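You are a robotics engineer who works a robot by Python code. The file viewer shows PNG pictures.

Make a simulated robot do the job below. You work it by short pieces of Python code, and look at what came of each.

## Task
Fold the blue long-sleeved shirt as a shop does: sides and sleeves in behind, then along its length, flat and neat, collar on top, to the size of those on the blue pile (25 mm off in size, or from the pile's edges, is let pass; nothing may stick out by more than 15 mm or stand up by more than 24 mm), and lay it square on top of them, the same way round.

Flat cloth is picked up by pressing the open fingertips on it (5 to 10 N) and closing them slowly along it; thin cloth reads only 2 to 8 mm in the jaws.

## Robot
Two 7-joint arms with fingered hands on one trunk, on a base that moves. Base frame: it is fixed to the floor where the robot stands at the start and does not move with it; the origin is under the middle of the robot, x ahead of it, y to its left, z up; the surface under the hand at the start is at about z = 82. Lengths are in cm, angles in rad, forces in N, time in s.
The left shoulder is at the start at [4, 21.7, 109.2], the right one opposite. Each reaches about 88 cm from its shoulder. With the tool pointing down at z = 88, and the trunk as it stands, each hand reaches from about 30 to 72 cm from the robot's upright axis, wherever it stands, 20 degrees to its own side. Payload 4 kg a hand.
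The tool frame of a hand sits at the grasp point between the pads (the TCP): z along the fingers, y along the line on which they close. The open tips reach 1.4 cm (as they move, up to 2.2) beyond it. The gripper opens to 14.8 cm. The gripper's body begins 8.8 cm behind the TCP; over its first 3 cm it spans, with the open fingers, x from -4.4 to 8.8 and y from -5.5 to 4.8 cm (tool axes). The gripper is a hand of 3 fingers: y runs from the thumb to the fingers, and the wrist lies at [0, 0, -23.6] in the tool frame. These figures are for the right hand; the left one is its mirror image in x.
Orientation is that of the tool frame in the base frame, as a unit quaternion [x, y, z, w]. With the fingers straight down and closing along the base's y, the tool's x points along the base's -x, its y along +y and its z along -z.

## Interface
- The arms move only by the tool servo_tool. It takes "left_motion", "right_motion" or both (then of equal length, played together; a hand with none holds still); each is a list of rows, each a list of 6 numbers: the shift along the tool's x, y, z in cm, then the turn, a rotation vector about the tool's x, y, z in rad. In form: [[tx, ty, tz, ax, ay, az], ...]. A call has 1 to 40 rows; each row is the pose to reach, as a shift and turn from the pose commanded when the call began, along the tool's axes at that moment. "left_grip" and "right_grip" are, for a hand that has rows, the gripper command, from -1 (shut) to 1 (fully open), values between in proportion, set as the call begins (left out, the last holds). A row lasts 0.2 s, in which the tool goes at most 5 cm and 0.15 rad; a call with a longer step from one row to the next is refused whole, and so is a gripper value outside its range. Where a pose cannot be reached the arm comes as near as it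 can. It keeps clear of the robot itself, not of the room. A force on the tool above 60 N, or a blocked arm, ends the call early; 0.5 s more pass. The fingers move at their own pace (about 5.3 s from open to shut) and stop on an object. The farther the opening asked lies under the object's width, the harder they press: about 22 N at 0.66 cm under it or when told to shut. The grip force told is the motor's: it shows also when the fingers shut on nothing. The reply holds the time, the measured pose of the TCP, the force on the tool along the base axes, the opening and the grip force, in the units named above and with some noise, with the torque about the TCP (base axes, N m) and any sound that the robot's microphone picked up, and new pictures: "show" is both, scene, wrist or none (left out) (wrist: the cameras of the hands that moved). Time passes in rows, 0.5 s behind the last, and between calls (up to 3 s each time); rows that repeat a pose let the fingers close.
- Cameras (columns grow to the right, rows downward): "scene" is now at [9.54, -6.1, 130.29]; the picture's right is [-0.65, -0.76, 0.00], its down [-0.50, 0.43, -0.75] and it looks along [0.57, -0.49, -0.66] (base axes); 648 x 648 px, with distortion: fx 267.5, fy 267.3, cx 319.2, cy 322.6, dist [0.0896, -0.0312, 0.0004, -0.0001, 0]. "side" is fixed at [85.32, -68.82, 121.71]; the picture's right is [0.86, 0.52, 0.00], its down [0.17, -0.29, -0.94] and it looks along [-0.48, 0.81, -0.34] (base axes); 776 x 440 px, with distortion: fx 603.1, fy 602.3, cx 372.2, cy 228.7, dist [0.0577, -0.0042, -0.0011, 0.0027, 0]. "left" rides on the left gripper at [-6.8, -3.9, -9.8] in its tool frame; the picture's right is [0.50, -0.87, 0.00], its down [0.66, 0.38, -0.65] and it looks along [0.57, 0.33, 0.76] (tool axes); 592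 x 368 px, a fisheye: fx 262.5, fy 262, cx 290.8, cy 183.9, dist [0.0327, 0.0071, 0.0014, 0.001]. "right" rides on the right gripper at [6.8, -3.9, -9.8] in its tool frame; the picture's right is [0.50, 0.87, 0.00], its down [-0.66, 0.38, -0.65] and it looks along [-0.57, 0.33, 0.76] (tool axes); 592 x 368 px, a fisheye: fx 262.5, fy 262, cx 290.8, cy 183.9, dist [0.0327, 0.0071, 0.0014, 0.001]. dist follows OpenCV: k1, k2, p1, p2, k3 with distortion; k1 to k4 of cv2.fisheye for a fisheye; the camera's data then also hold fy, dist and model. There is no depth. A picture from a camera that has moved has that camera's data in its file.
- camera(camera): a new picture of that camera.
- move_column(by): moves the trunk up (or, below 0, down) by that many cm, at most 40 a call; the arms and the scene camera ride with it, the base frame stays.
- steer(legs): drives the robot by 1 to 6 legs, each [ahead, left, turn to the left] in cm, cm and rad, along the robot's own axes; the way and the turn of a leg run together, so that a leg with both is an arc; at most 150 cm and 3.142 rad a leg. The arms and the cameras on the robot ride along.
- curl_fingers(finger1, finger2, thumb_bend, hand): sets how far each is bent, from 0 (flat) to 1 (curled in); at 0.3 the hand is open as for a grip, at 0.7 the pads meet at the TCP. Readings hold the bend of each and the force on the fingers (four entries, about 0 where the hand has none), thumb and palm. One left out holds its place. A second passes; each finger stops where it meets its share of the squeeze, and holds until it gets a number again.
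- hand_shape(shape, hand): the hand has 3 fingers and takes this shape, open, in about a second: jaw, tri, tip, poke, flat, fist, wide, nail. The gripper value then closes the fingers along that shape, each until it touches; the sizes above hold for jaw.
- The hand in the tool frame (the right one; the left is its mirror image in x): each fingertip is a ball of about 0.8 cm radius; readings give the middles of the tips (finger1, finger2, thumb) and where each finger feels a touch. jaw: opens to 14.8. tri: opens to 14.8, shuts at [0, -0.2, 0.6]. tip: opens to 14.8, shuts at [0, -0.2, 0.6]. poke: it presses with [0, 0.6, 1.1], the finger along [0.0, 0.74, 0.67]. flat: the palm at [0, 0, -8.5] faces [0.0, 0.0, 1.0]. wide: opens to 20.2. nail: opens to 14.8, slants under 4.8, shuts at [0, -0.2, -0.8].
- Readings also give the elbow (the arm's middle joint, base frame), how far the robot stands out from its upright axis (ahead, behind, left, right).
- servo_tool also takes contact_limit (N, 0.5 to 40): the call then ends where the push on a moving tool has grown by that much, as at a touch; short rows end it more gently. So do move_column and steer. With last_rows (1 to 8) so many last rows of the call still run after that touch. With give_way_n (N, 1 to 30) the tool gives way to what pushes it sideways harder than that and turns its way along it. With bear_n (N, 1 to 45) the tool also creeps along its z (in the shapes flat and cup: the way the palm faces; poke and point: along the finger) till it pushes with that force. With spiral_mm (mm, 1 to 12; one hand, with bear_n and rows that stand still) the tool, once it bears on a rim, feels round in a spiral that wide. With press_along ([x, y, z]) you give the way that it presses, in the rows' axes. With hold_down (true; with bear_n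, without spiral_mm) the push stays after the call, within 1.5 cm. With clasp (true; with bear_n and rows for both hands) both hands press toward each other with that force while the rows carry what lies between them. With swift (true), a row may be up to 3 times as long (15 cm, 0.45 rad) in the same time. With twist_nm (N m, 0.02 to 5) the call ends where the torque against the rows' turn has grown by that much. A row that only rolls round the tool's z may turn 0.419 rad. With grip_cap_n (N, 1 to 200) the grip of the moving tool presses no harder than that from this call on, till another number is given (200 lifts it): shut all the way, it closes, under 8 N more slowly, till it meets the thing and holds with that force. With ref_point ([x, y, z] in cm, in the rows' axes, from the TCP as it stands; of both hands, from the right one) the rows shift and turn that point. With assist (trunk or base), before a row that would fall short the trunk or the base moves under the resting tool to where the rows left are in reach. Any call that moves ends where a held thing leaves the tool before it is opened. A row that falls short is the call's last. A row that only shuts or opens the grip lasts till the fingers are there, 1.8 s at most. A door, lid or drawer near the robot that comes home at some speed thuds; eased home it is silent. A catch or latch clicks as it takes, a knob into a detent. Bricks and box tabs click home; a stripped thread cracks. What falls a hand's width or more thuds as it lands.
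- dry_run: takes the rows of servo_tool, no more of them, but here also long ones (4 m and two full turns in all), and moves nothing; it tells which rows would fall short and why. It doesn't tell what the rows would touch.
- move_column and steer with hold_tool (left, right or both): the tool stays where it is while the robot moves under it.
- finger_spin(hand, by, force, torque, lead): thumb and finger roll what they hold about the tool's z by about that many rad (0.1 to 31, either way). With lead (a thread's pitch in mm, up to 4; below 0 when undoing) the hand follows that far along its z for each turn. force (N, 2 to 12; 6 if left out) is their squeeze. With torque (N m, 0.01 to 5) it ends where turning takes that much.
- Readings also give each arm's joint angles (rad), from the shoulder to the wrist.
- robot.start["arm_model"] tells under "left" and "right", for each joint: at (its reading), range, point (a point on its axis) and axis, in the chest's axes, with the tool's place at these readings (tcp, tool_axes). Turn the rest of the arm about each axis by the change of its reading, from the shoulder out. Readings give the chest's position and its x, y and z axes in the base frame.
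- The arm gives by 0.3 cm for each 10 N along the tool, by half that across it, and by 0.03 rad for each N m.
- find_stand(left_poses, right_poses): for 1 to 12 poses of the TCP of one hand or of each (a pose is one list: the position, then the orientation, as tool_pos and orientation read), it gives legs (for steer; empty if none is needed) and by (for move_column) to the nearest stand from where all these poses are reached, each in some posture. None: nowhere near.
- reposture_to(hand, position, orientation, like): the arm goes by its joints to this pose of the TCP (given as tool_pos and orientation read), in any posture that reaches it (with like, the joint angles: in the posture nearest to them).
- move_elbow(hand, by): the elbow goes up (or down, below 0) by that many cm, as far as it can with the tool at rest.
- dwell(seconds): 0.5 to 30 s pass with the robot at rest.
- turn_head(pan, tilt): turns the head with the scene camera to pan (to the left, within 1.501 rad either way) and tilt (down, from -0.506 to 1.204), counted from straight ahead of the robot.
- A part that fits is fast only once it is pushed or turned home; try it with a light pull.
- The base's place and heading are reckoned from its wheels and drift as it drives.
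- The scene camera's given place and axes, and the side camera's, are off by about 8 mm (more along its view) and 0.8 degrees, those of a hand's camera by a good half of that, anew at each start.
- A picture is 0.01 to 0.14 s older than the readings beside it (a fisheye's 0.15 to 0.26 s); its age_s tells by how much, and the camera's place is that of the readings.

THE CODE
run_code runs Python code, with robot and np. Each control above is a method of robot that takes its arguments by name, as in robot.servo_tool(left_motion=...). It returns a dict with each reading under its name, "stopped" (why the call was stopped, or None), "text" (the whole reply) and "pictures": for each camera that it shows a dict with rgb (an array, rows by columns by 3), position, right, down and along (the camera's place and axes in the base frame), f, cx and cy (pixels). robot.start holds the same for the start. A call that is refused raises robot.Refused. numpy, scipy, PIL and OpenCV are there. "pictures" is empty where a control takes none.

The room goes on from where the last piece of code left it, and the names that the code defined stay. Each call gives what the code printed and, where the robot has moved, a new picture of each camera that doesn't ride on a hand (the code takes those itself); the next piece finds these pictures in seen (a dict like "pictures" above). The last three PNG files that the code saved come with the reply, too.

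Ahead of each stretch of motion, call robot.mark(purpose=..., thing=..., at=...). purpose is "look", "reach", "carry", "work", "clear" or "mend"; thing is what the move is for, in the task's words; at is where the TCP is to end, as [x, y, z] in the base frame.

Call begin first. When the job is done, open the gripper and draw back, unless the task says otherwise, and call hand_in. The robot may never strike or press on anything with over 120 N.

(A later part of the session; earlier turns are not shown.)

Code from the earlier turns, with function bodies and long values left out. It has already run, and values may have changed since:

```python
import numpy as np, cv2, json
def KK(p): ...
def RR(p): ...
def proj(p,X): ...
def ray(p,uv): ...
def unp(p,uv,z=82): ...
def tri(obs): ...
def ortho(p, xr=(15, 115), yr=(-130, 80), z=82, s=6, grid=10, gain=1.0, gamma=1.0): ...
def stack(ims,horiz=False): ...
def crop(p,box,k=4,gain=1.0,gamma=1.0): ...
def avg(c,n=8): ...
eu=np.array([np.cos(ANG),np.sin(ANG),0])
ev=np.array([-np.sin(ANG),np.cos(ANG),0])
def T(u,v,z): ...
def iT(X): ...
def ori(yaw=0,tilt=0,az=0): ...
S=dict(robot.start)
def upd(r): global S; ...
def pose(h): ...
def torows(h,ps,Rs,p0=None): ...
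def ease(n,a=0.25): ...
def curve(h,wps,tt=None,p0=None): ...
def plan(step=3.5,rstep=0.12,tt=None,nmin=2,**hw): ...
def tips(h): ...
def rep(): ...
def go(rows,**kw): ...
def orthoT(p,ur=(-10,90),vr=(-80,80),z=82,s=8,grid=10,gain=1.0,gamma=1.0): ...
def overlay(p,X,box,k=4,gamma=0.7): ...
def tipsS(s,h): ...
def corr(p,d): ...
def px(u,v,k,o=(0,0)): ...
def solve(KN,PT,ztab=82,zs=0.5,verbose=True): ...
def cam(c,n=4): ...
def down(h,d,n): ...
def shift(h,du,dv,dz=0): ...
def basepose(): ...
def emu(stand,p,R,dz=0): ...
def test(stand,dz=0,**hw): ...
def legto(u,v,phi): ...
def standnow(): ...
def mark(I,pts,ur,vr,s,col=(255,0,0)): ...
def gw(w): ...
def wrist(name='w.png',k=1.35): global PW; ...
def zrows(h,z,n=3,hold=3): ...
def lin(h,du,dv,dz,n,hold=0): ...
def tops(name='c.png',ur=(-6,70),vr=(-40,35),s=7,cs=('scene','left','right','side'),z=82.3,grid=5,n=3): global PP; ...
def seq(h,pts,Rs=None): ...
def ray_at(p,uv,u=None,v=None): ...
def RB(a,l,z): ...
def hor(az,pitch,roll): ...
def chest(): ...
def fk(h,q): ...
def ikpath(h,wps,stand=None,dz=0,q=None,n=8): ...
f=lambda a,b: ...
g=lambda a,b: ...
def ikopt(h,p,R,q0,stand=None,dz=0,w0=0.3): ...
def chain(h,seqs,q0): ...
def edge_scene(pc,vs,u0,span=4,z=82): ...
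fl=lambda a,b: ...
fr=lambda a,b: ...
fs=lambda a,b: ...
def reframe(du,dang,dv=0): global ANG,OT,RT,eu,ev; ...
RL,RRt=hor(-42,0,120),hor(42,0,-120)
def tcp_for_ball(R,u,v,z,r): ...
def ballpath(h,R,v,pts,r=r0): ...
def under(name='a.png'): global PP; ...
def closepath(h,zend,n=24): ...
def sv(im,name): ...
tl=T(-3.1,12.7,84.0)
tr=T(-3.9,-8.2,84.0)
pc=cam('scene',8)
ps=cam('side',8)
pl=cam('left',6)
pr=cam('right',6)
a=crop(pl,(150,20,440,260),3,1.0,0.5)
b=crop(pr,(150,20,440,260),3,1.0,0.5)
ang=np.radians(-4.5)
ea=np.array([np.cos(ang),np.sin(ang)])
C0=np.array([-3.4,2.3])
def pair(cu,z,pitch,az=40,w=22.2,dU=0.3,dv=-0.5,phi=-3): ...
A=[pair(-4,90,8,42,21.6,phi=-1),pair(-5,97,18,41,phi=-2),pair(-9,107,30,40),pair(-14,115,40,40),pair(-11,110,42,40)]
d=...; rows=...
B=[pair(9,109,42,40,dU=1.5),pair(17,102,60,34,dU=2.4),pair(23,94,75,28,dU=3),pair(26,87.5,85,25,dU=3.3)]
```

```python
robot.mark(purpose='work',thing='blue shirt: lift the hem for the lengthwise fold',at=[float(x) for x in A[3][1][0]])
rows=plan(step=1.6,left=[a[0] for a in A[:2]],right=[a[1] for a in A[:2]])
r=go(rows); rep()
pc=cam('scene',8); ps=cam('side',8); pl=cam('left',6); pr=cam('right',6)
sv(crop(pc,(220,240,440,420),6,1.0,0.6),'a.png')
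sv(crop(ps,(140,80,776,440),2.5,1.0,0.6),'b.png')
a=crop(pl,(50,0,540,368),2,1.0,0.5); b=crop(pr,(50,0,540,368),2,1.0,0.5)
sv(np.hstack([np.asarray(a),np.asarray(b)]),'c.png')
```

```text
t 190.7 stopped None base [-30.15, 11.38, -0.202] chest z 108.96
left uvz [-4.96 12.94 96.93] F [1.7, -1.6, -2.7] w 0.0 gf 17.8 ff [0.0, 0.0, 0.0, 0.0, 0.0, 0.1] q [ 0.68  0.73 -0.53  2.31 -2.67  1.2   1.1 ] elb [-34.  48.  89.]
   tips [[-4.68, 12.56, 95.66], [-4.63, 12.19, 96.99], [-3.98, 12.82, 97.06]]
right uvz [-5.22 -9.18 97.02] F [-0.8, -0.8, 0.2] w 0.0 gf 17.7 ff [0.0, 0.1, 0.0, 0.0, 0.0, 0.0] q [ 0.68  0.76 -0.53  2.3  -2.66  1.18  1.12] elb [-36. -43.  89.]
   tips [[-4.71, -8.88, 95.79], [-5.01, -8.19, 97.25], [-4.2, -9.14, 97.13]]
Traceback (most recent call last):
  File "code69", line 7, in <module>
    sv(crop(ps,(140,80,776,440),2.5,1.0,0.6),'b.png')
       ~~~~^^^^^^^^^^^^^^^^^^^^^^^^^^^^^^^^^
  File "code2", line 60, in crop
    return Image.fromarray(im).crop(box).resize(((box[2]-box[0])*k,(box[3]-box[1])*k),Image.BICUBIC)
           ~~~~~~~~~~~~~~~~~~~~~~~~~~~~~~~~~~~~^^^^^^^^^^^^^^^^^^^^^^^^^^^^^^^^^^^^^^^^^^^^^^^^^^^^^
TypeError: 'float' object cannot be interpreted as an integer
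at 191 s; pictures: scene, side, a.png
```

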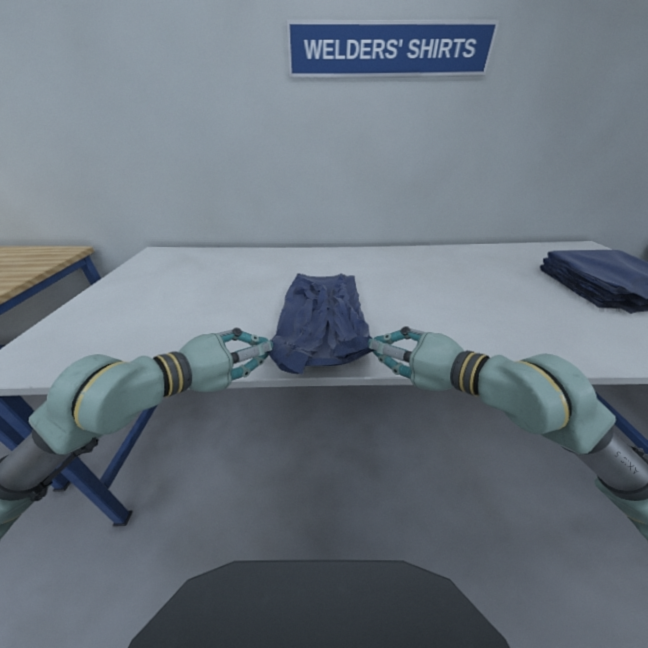

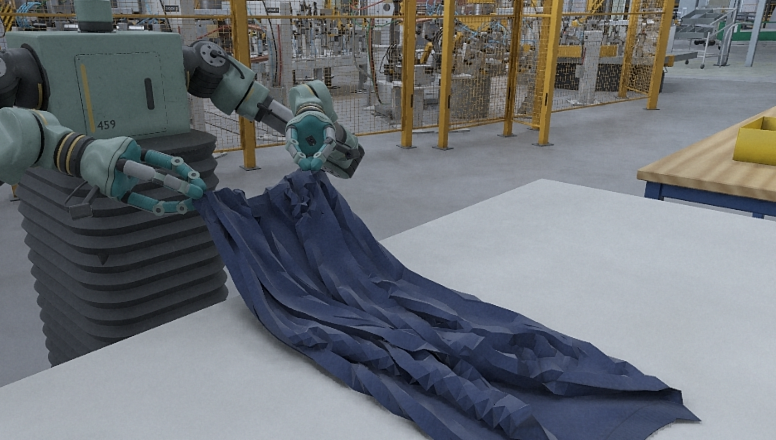

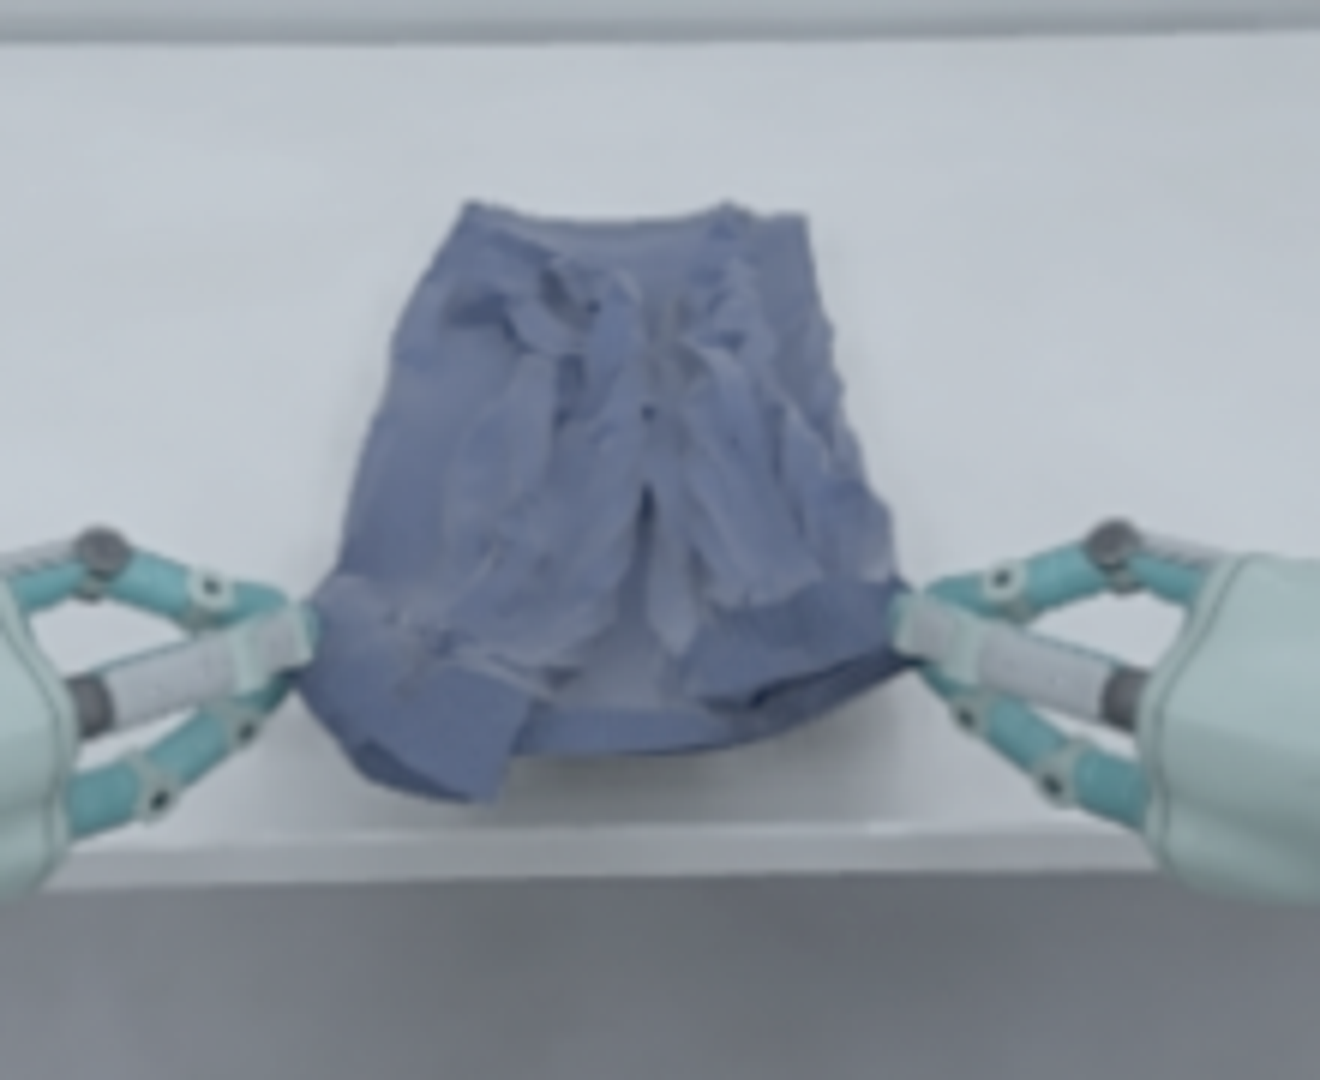

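```python
sv(crop(ps,(160,120,460,370),5,1.0,0.6),'b.png')
a=crop(pl,(50,0,540,368),2,1.0,0.5); b=crop(pr,(50,0,540,368),2,1.0,0.5)
sv(np.hstack([np.asarray(a),np.asarray(b)]),'c.png')
sv(crop(ps,(330,240,720,440),4,1.0,0.6),'a.png')
```

```text
at 191 s; pictures: b.png, c.png, a.png
```

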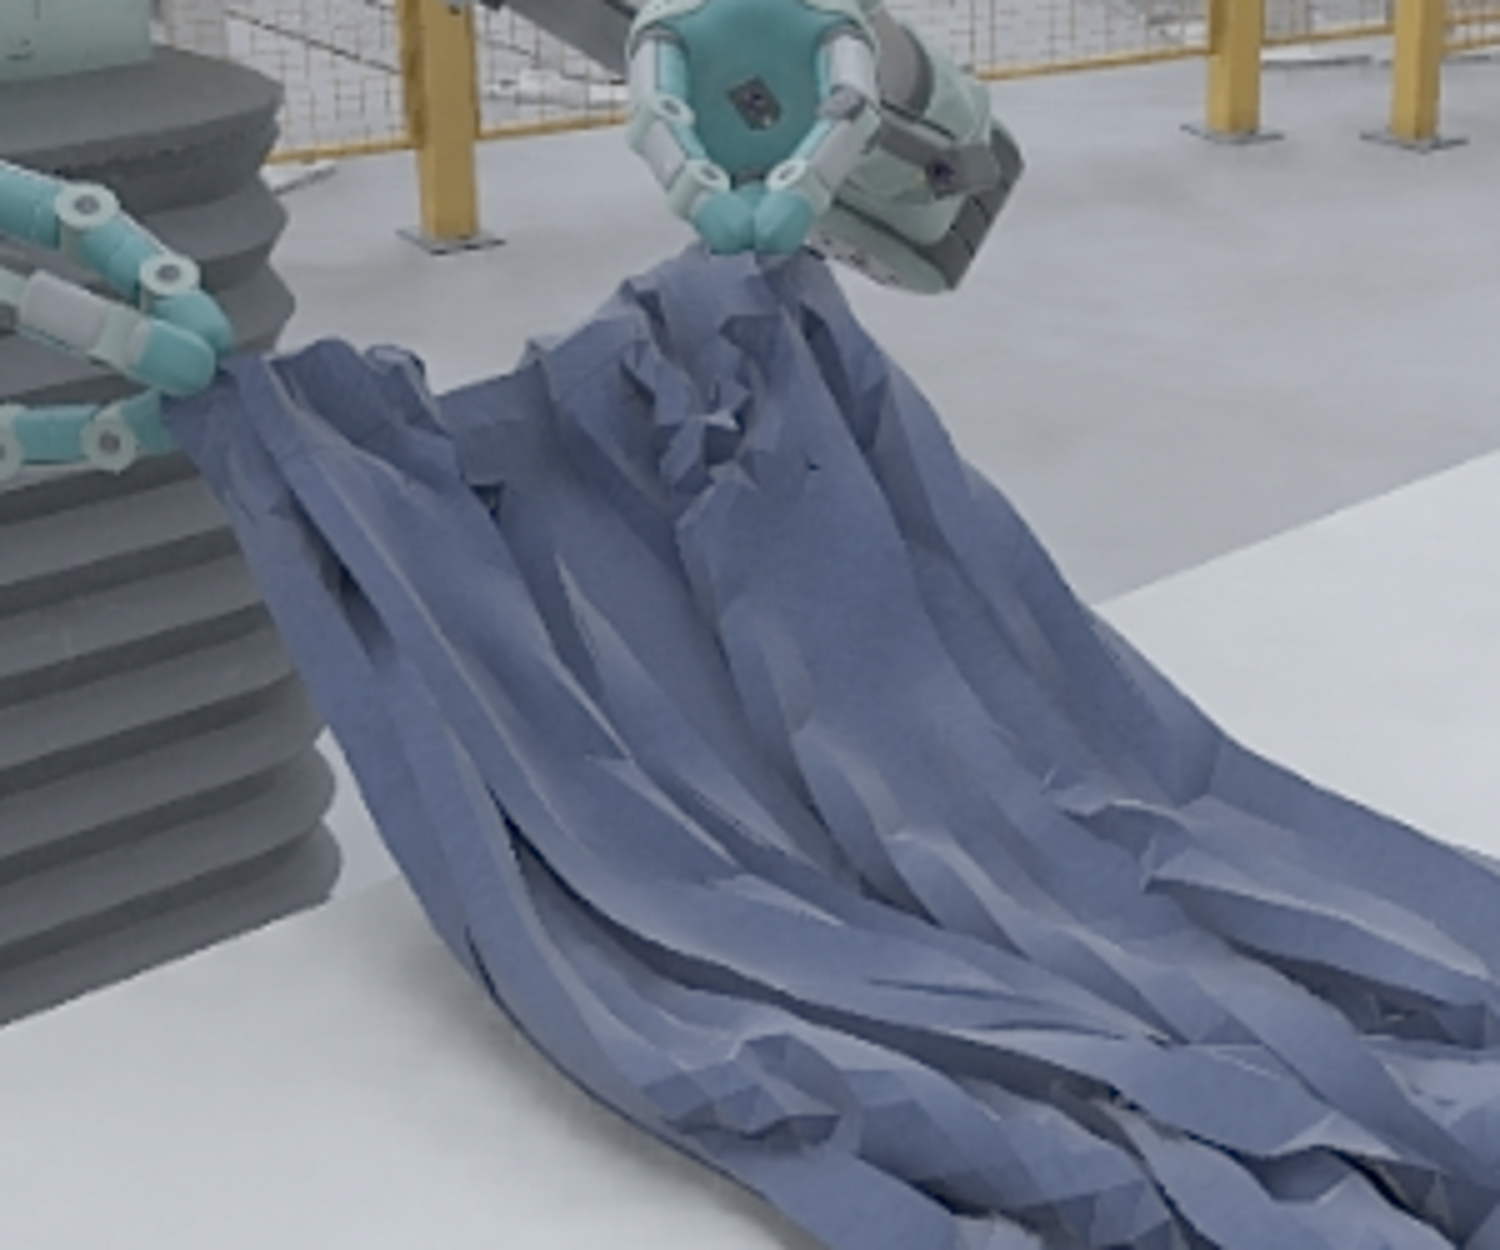

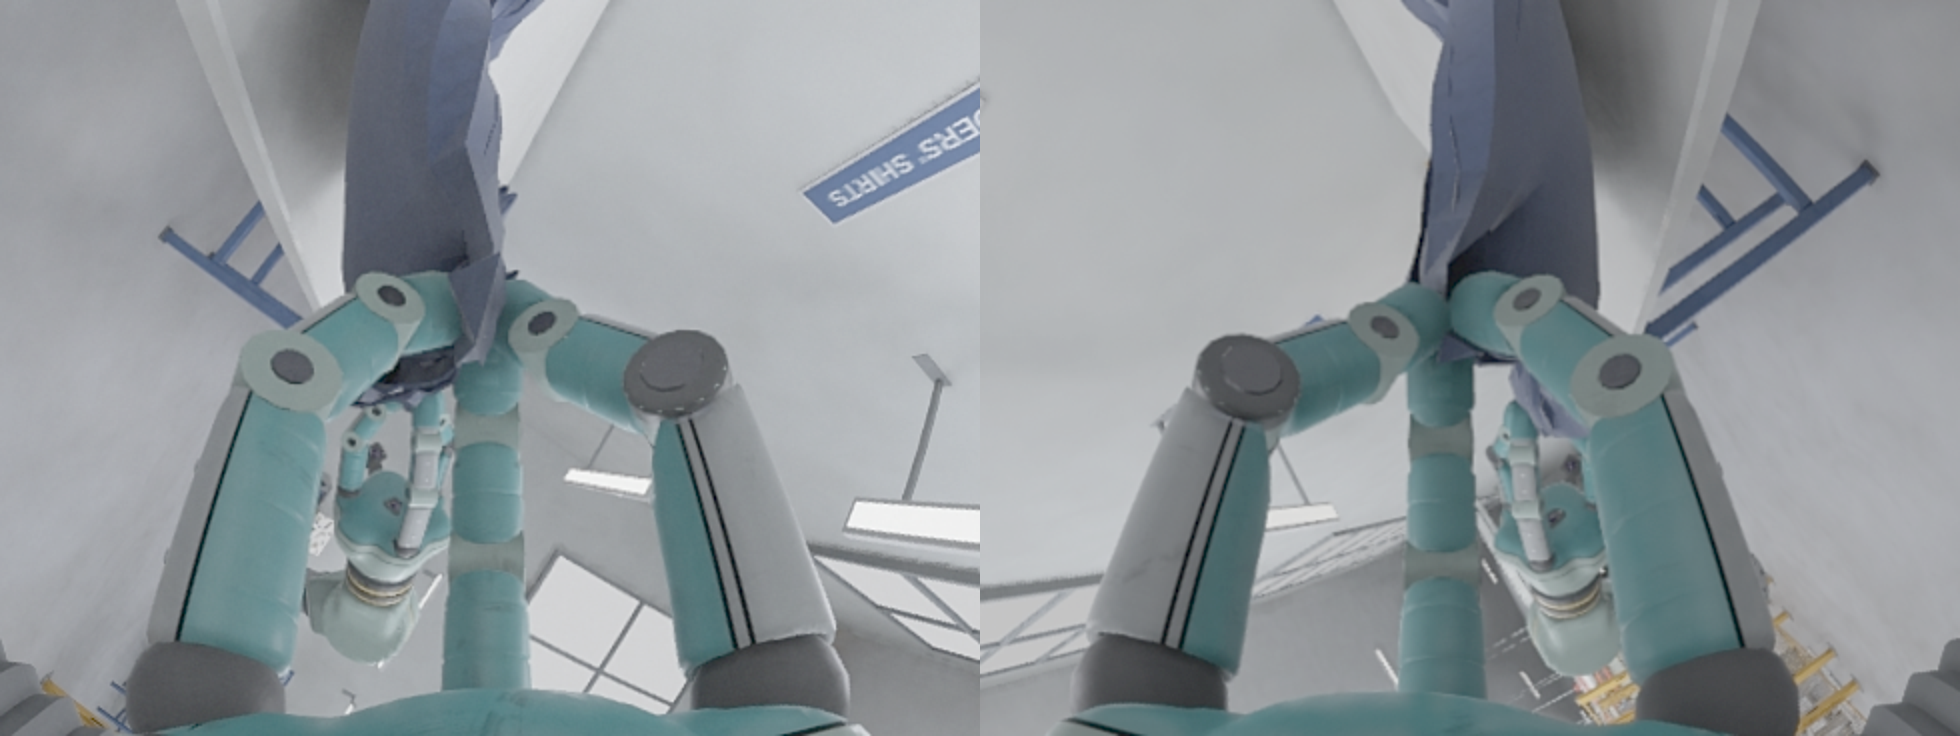

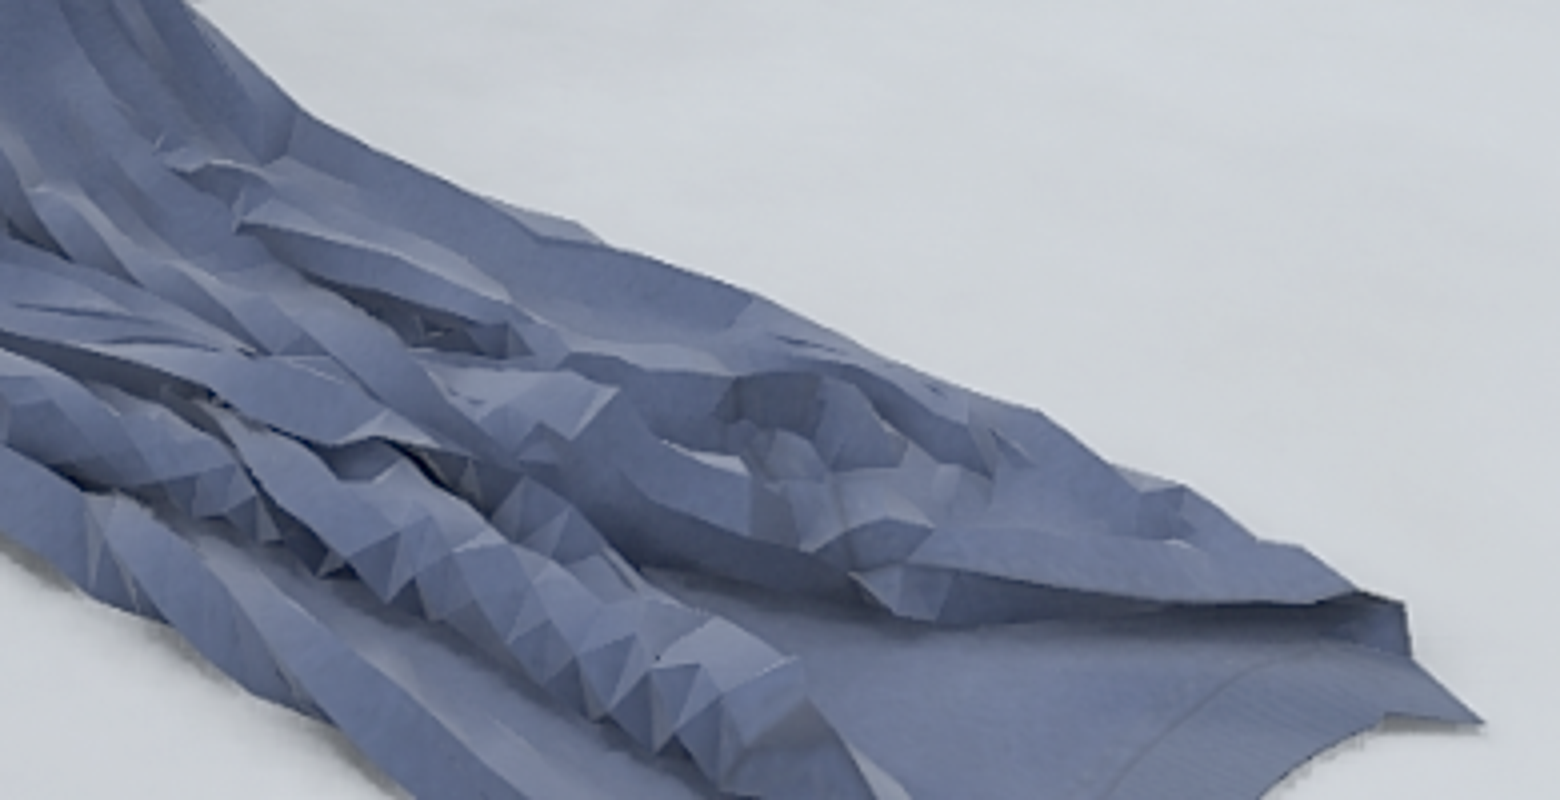

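```python
print('scene L tip',iT(unp(pc,(220+473/6,240+200/6),82.2)),'R tip',iT(unp(pc,(220+730/6,240+202/6),82.2)),'R corner',iT(unp(pc,(220+807/6,240+213/6),83)),'neck',iT(unp(pc,(220+605/6,240+221/6),82.2)))
print('side L tip',iT(unp(ps,(330+1487/4,240+722/4),82.2)))
# table edge in both
for uv in [(0,384),(100,346),(200,308)]: print('side edge',iT(unp(ps,uv,82)))
for x in [100,300,1000,1200]: print('scene edge',iT(unp(pc,(220+x/6,240+(842-x*22/1320)/6),82)))
sv(stack([orthoT(pc,(-5,65),(-22,26),82.3,14,5,1.0,0.55),orthoT(ps,(-5,65),(-22,26),82.3,14,5,1.0,0.55)],True),'a.png')
```

```text
scene L tip [[59.89907184  9.07223427 82.2       ]] R tip [[59.06836216 -8.86970636 82.2       ]] R corner [[ 55.40767342 -13.69621124  83.        ]] neck [[ 5.62960024e+01 -5.28563864e-02  8.22000000e+01]]
side L tip [[59.60458808  6.17525298 82.2       ]]
side edge [[ -0.12103659 -37.77235857  82.        ]]
side edge [[  0.2673034  -26.95241029  82.        ]]
side edge [[  0.75431913 -13.10253158  82.        ]]
scene edge [[ 0.73781072 21.67225344 82.        ]]
scene edge [[ 0.60755552 13.85199871 82.        ]]
scene edge [[  0.50418514 -14.0408015   82.        ]]
scene edge [[  0.57285708 -21.97846925  82.        ]]
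at 191 s; pictures: a.png
```

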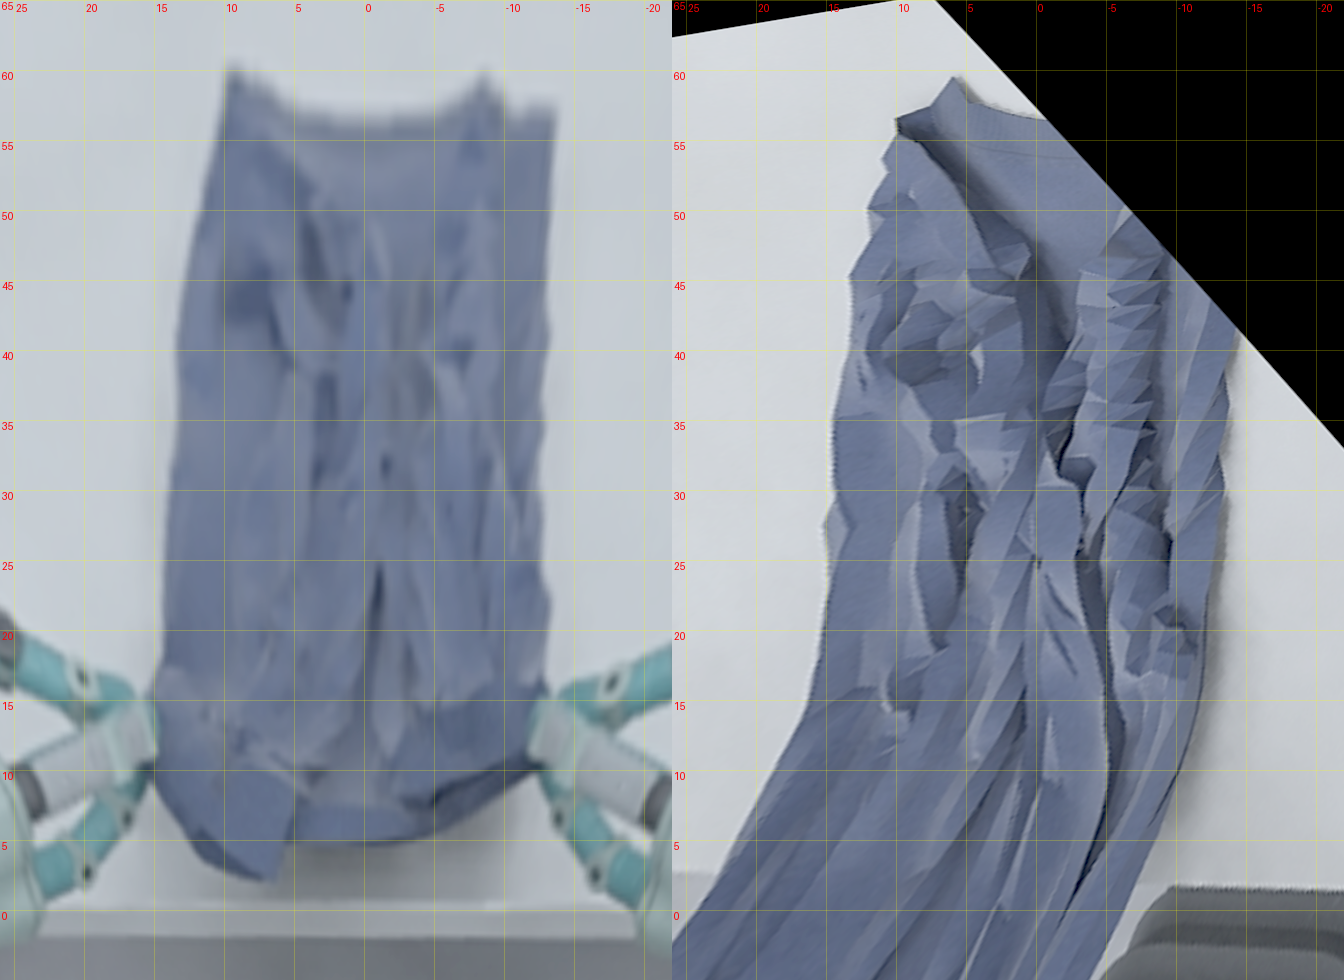

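```python
A2=[pair(-8,105,28,40,23.0),pair(-12.5,113,38,40,23.3)]
rows=plan(step=1.8,left=[a[0] for a in A2],right=[a[1] for a in A2])
print(robot.dry_run(**rows)['text'].split('\n')[0])
r=go(rows); rep()
def look4(box=(200,200,460,420)):
    global pc,ps,pl,pr
    pc=cam('scene',8); ps=cam('side',8); pl=cam('left',6); pr=cam('right',6)
    sv(crop(ps,(0,0,776,440),2,1.0,0.6),'b.png')
    a=crop(pl,(50,0,540,368),2,1.0,0.5); b=crop(pr,(50,0,540,368),2,1.0,0.5)
    sv(np.hstack([np.asarray(a),np.asarray(b)]),'c.png')
    sv(crop(pc,box,5,1.0,0.6),'a.png')
look4()
```

```text
every row is in reach
t 194.1 stopped None base [-30.15, 11.38, -0.202] chest z 109.01
left uvz [-12.37  14.21 112.98] F [1.7, -2.3, -1.9] w 0.0 gf 18.0 ff [0.0, 0.0, 0.0, 0.0, 0.0, 0.0] q [ 1.5   0.75 -0.66  2.29 -2.33  1.96  1.13] elb [-25.  48. 109.]
   tips [[-12.42, 14.14, 111.63], [-12.06, 13.47, 112.78], [-11.4, 14.08, 112.84]]
right uvz [-12.6   -9.15 112.97] F [-0.7, 0.2, -0.2] w 0.0 gf 18.5 ff [0.0, 0.0, 0.1, 0.1, 0.0, 0.0] q [ 1.52  0.74 -0.69  2.3  -2.38  1.99  1.19] elb [-27. -42. 110.]
   tips [[-12.6, -9.04, 111.56], [-12.1, -8.43, 113.13], [-11.58, -9.14, 112.79]]
at 195 s; pictures: scene, side, b.png, c.png, a.png
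```

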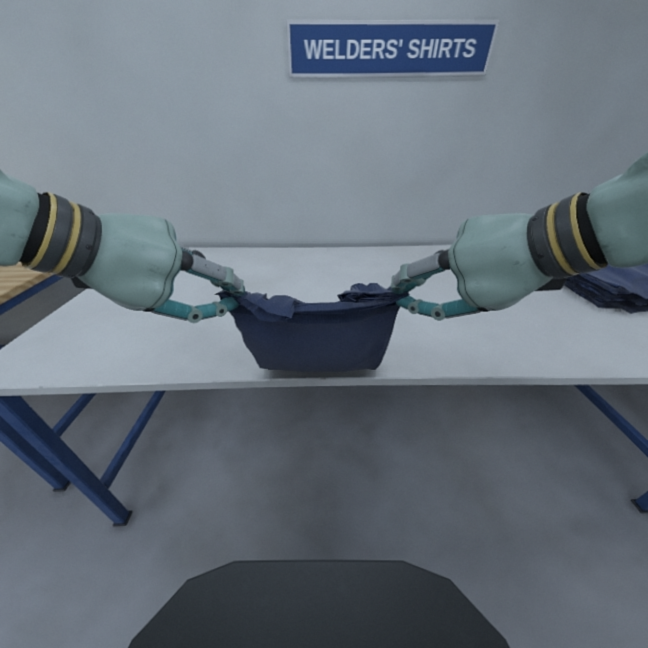

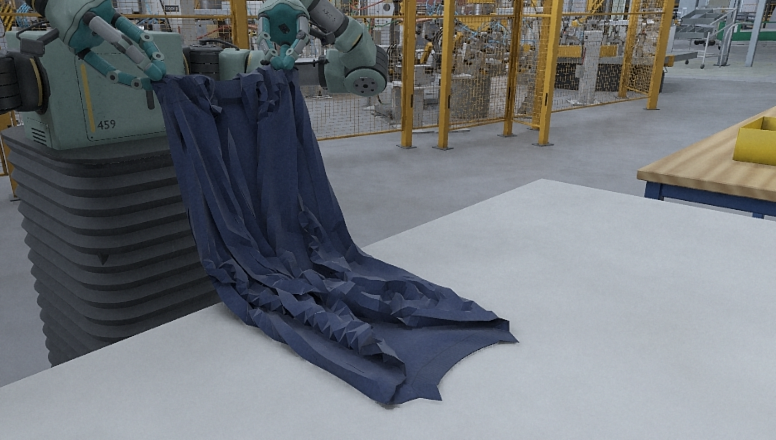

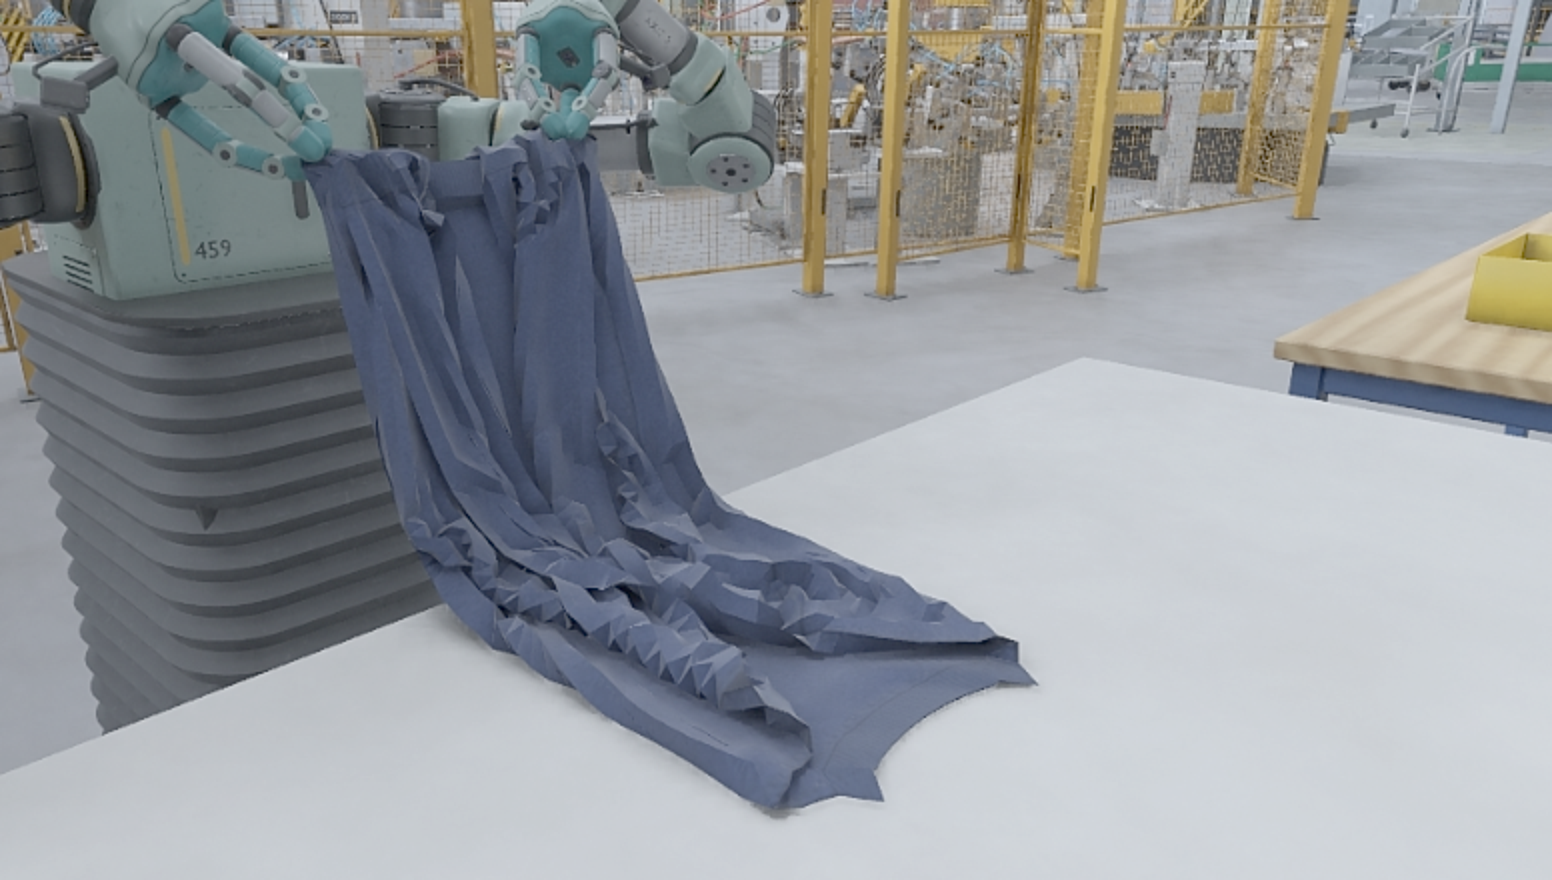

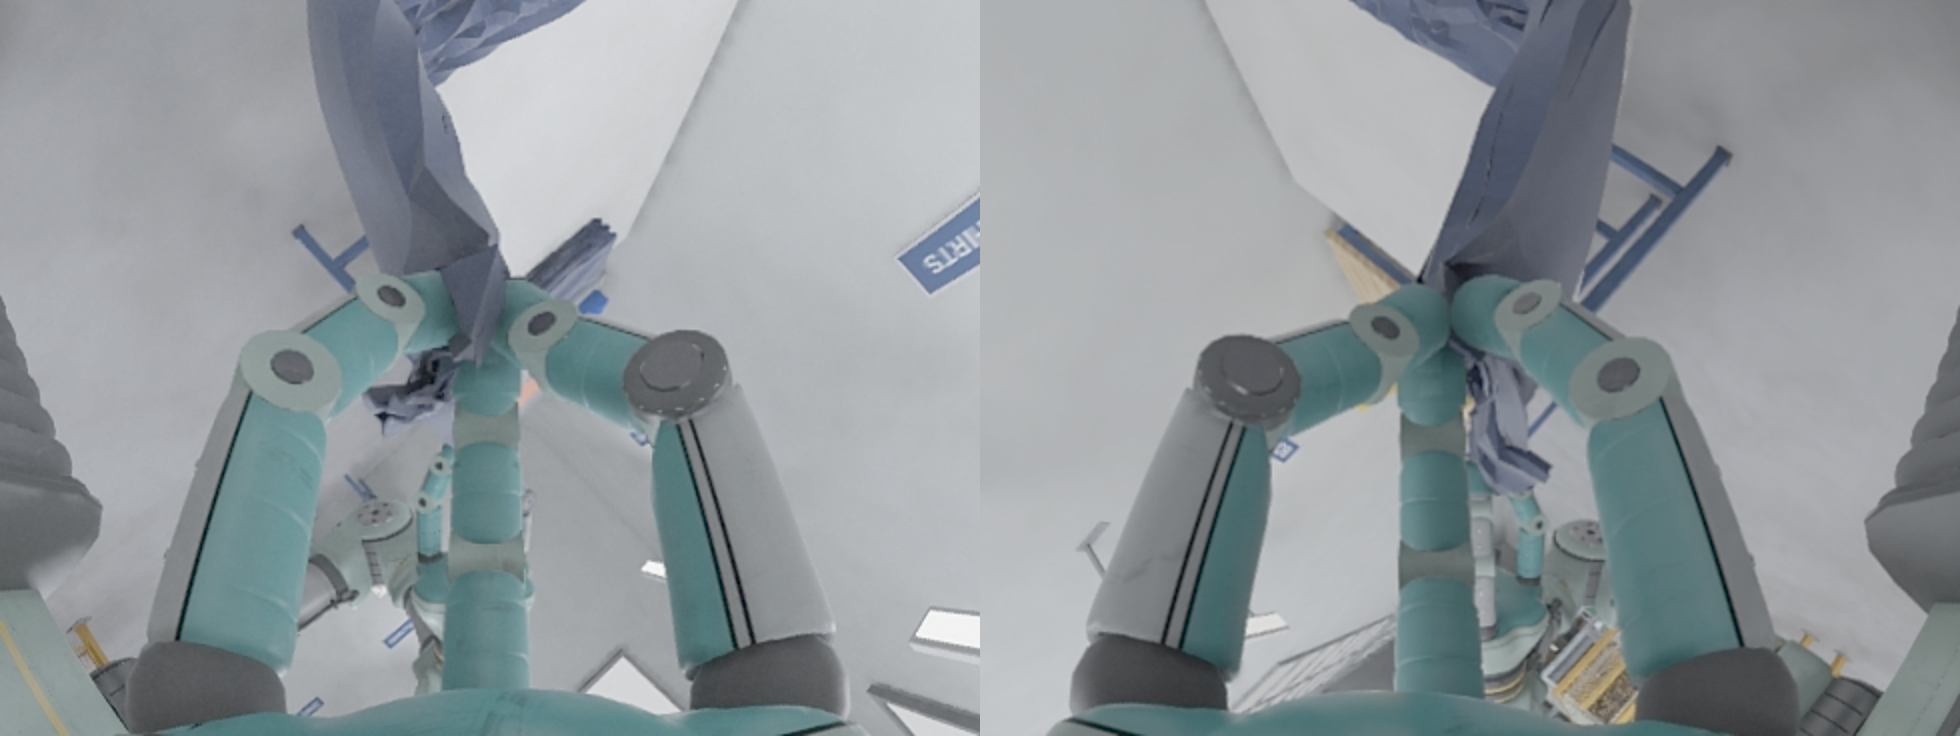

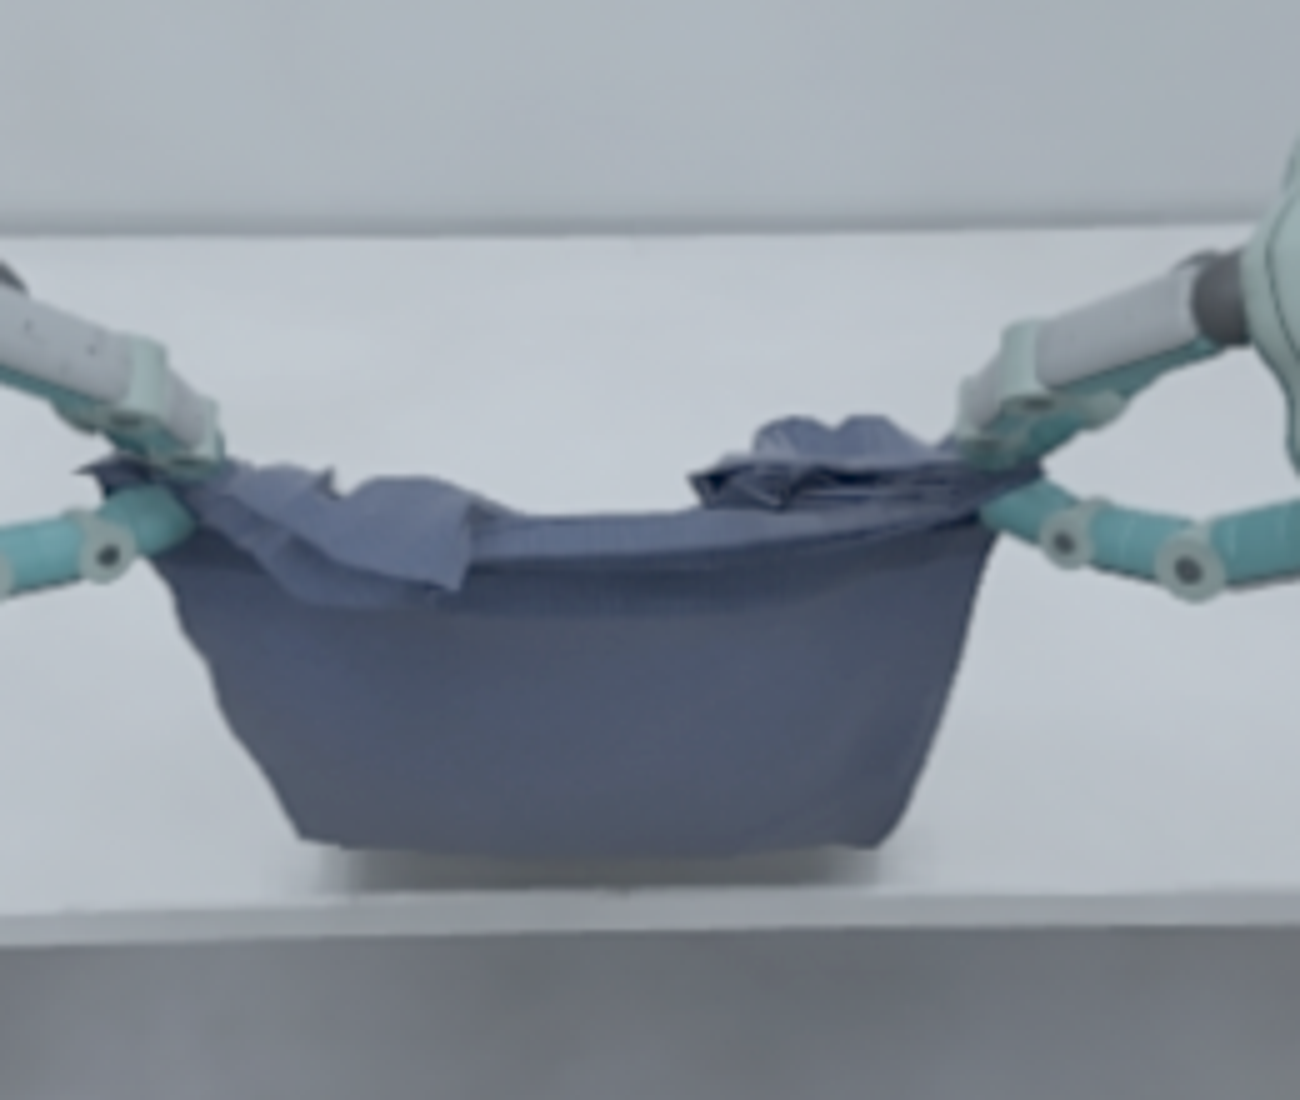

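```python
# refit side camera to the present frame: rotation about z and shift, from table edge + hands
from scipy.optimize import least_squares
def moved(p,x):
    q=dict(p); c,s=np.cos(x[2]),np.sin(x[2]); Rz=np.array([[c,-s,0],[s,c,0],[0,0,1]]); o=T(0,0,82)
    q['position']=Rz@(np.array(p['position'])-o)+o+x[0]*eu+x[1]*ev
    for k in ['right','down','along']: q[k]=Rz@np.array(p[k])
    return q
g=ps['rgb'].astype(float).mean(2)
E=[]
for x in list(range(10,210,15))+list(range(380,520,15)):
    y0=int(384-0.38*x); col=g[y0-8:y0+9,x-1:x+2].mean(1); d=np.diff(col); i=np.argmax(d); 
    w=np.clip(d[max(i-1,0):i+2],0,None); E.append((x,y0-8+0.5+ (np.arange(max(i-1,0),max(i-1,0)+len(w))*w).sum()/w.sum()))
E=np.array(E)
print(np.round(iT(unp(ps,E,82))[:,:2],1).tolist())
sv(crop(ps,(130,40,330,120),7,1.0,0.6),'a.png')
print(proj(ps,np.array([T(*t) for t in tips('right')])),proj(ps,np.array([T(*t) for t in tips('left')])))
```

```text
[[0.5, -37.0], [0.5, -35.5], [0.6, -34.0], [0.6, -32.4], [0.7, -30.7], [0.7, -29.0], [0.8, -27.2], [0.8, -25.3], [0.9, -23.4], [0.9, -21.4], [1.0, -19.3], [1.0, -17.2], [1.1, -14.9], [1.2, -12.6], [2.2, 23.9], [2.3, 28.2], [2.5, 32.5], [2.6, 37.2], [2.7, 42.1], [2.8, 47.3], [2.9, 52.8], [3.1, 58.6], [3.3, 64.7], [3.5, 71.3]]
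[[262.99760738  99.17176069]
 [269.02063057  85.13650992]
 [265.93727907  89.08797607]] [[413.45049025  84.76904973]
 [411.82454361  76.60864171]
 [418.50048154  76.28234586]]
at 195 s; pictures: a.png
```

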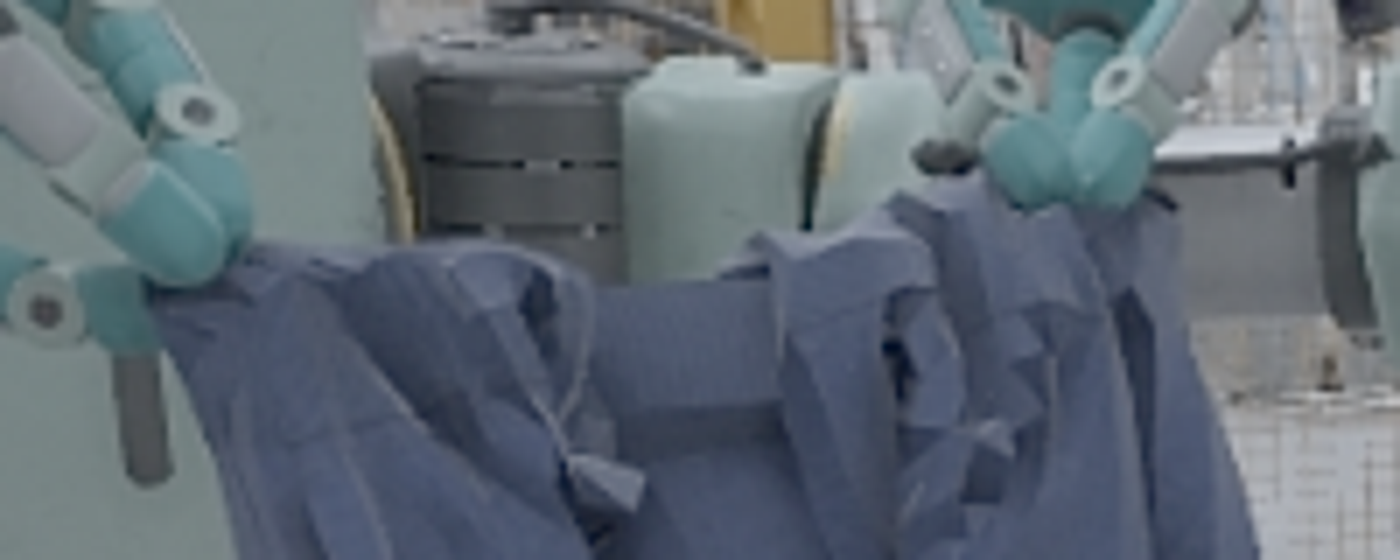

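```python
tR=np.array(tips('right')); tL=np.array(tips('left')); print(tR,tL)
obs=np.array([(130+183/7,40+243/7),(130+212/7,40+212/7),(130+1035/7,40+167/7),(130+1108/7,40+168/7)])
X=np.array([tR[2],tR[1],tL[1],tL[2]])
def res(x):
    q=moved(ps,x)
    return np.r_[(proj(q,X)-obs).ravel()/1.5, iT(unp(q,E,82))[:,0]/0.3]
sol=least_squares(res,[0,0,0]); print(sol.x,np.degrees(sol.x[2]),np.round(sol.fun,1))
SX=sol.x; q=moved(ps,SX)
for n,uv,z in [('Ltip',(1038,685),82.2),('Rtip',(884,800),82.2),('Rcorner',(781,811),82.3),('Lcorner',(1019,662),82.3),('neck',(915,722),82.2),('Redge',(600,710),82.5),('Redge2',(497,650),82.5)]:
    print(n,np.round(iT(unp(q,np.array(uv)/2,z)),1))
sv(orthoT(q,(-10,45),(-22,26),82.3,20,5,1.0,0.55),'a.png')
```

```text
[[ 12.81599021  -9.50426711 111.55608173]
 [ 13.41318008  -8.99187955 113.13412585]
 [ 13.80204722  -9.78656866 112.79272938]] [[ 17.09752963  13.27549155 111.62850597]
 [ 17.33407556  12.55494774 112.78152923]
 [ 18.0940958   13.04133819 112.83624272]]
[-1.5102753   0.42854271  0.0272375 ] 1.5605939887088327 [-0.3 -0.6 -1.4  0.3  2.9  0.7 -0.4  0.3  0.  -0.  -0.  -0.1 -0.   0.
  0.  -0.   0.  -0.   0.  -0.  -0.  -0.   0.1  0.   0.2  0.2  0.  -0.1
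 -0.   0.   0.1  0.1]
Ltip [[37.1  9.2 82.2]]
Rtip [[37.3 -7.  82.2]]
Rcorner [[ 34.  -11.6  82.3]]
Lcorner [[34.9 10.7 82.3]]
neck [[34.1  0.4 82.2]]
Redge [[ 19.9 -11.8  82.5]]
Redge2 [[  9.3 -11.5  82.5]]
at 195 s; pictures: a.png
```

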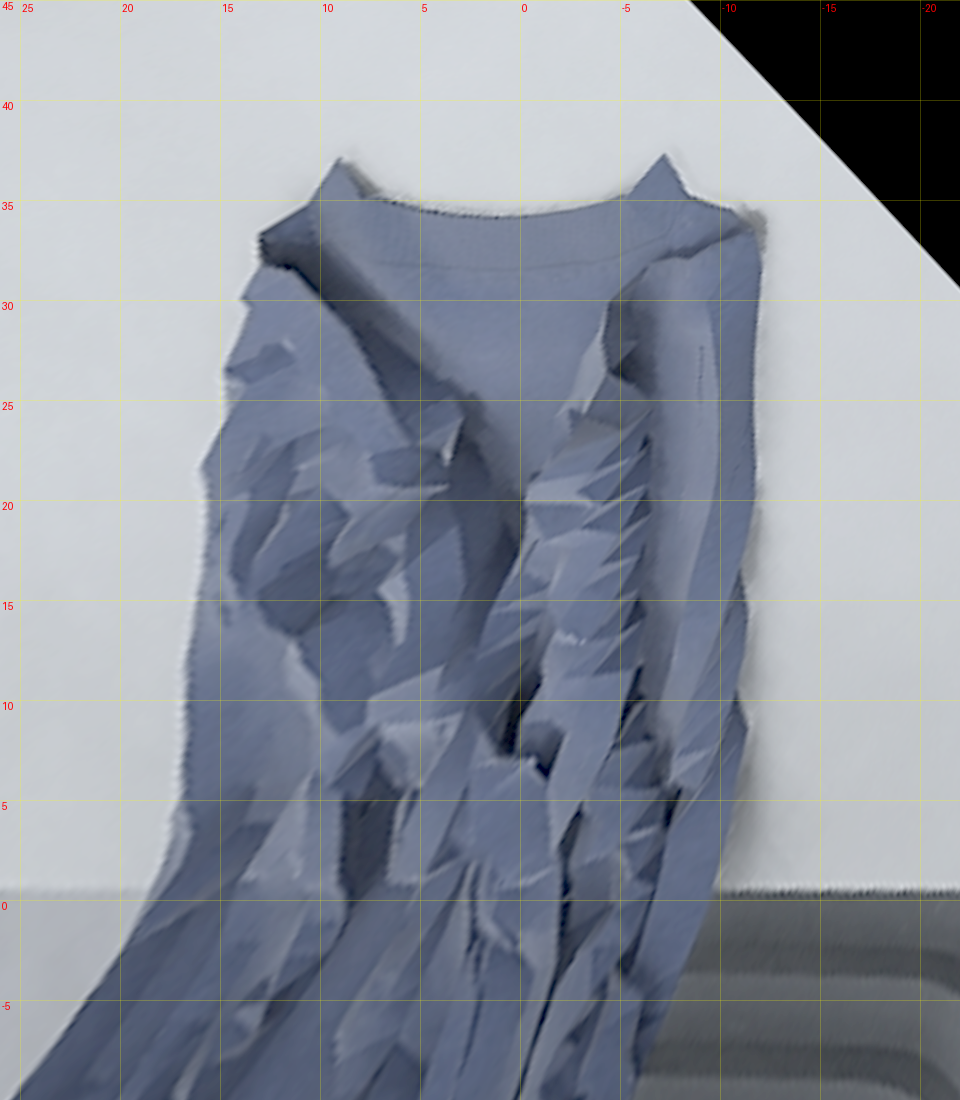

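```python
def pr2(u,v,z,pitch,az=40,w=23.3,dU=0.0,phi=-1):
    return (T(u+dU/2,v+w/2,z),hor(-az+phi,pitch,120)),(T(u-dU/2,v-w/2,z),hor(az+phi,pitch,-120))
for cand in [(-18.5,113,42,42),(-17,114.5,42,40)]:
    a=pr2(cand[0],1.8,cand[1],cand[2],cand[3],phi=-2)
    rows=plan(step=1.3,left=[a[0]],right=[a[1]])
    print(cand,len(rows['left_motion']),robot.dry_run(**rows)['text'].split('\n')[0])
print([j['range'] for j in robot.start['arm_model']['left']['joints']] if 'joints' in robot.start['arm_model']['left'] else robot.start['arm_model']['left'])
```

```text
(-18.5, 113, 42, 42) 6 every row is in reach
(-17, 114.5, 42, 40) 5 every row is in reach
{'at': [2.08654, 0.43878, -1.59959, 1.71234, -1.79228, 2.08532, -0.98262], 'range': [[-1.15192, 2.96706], [-0.40143, 2.56563], [-2.56563, 2.56563], [0.03491, 2.51327], [-2.86234, 2.86234], [-2.86234, 2.86234], [-3.00197, 3.00197]], 'point': [[3.54, 14.73, 0.08], [3.54, 21.75, 0.08], [12.15, 26.41, 5.0], [33.39, 34.56, 17.06], [38.27, 26.95, 19.55], [43.33, 8.89, 21.85], [43.38, 8.89, 16.35]], 'axis': [[0.0, -1.0, 0.0009], [-0.4969, 0.0007, 0.8678], [-0.7856, -0.4252, -0.4494], [0.4861, 0.0253, -0.8736], [-0.2681, 0.9557, -0.1215], [0.4761, 0.7209, 0.5035], [-0.0078, 0.0006, 1.0]], 'slides': [False, False, False, False, False, False, False], 'tcp': [43.52, 8.88, -1.72], 'tool_axes': [[-1.0, -0.0006, -0.0078], [-0.0006, 1.0, -0.0006], [0.0078, -0.0006, -1.0]]}
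at 195 s; pictures: scene, side
```

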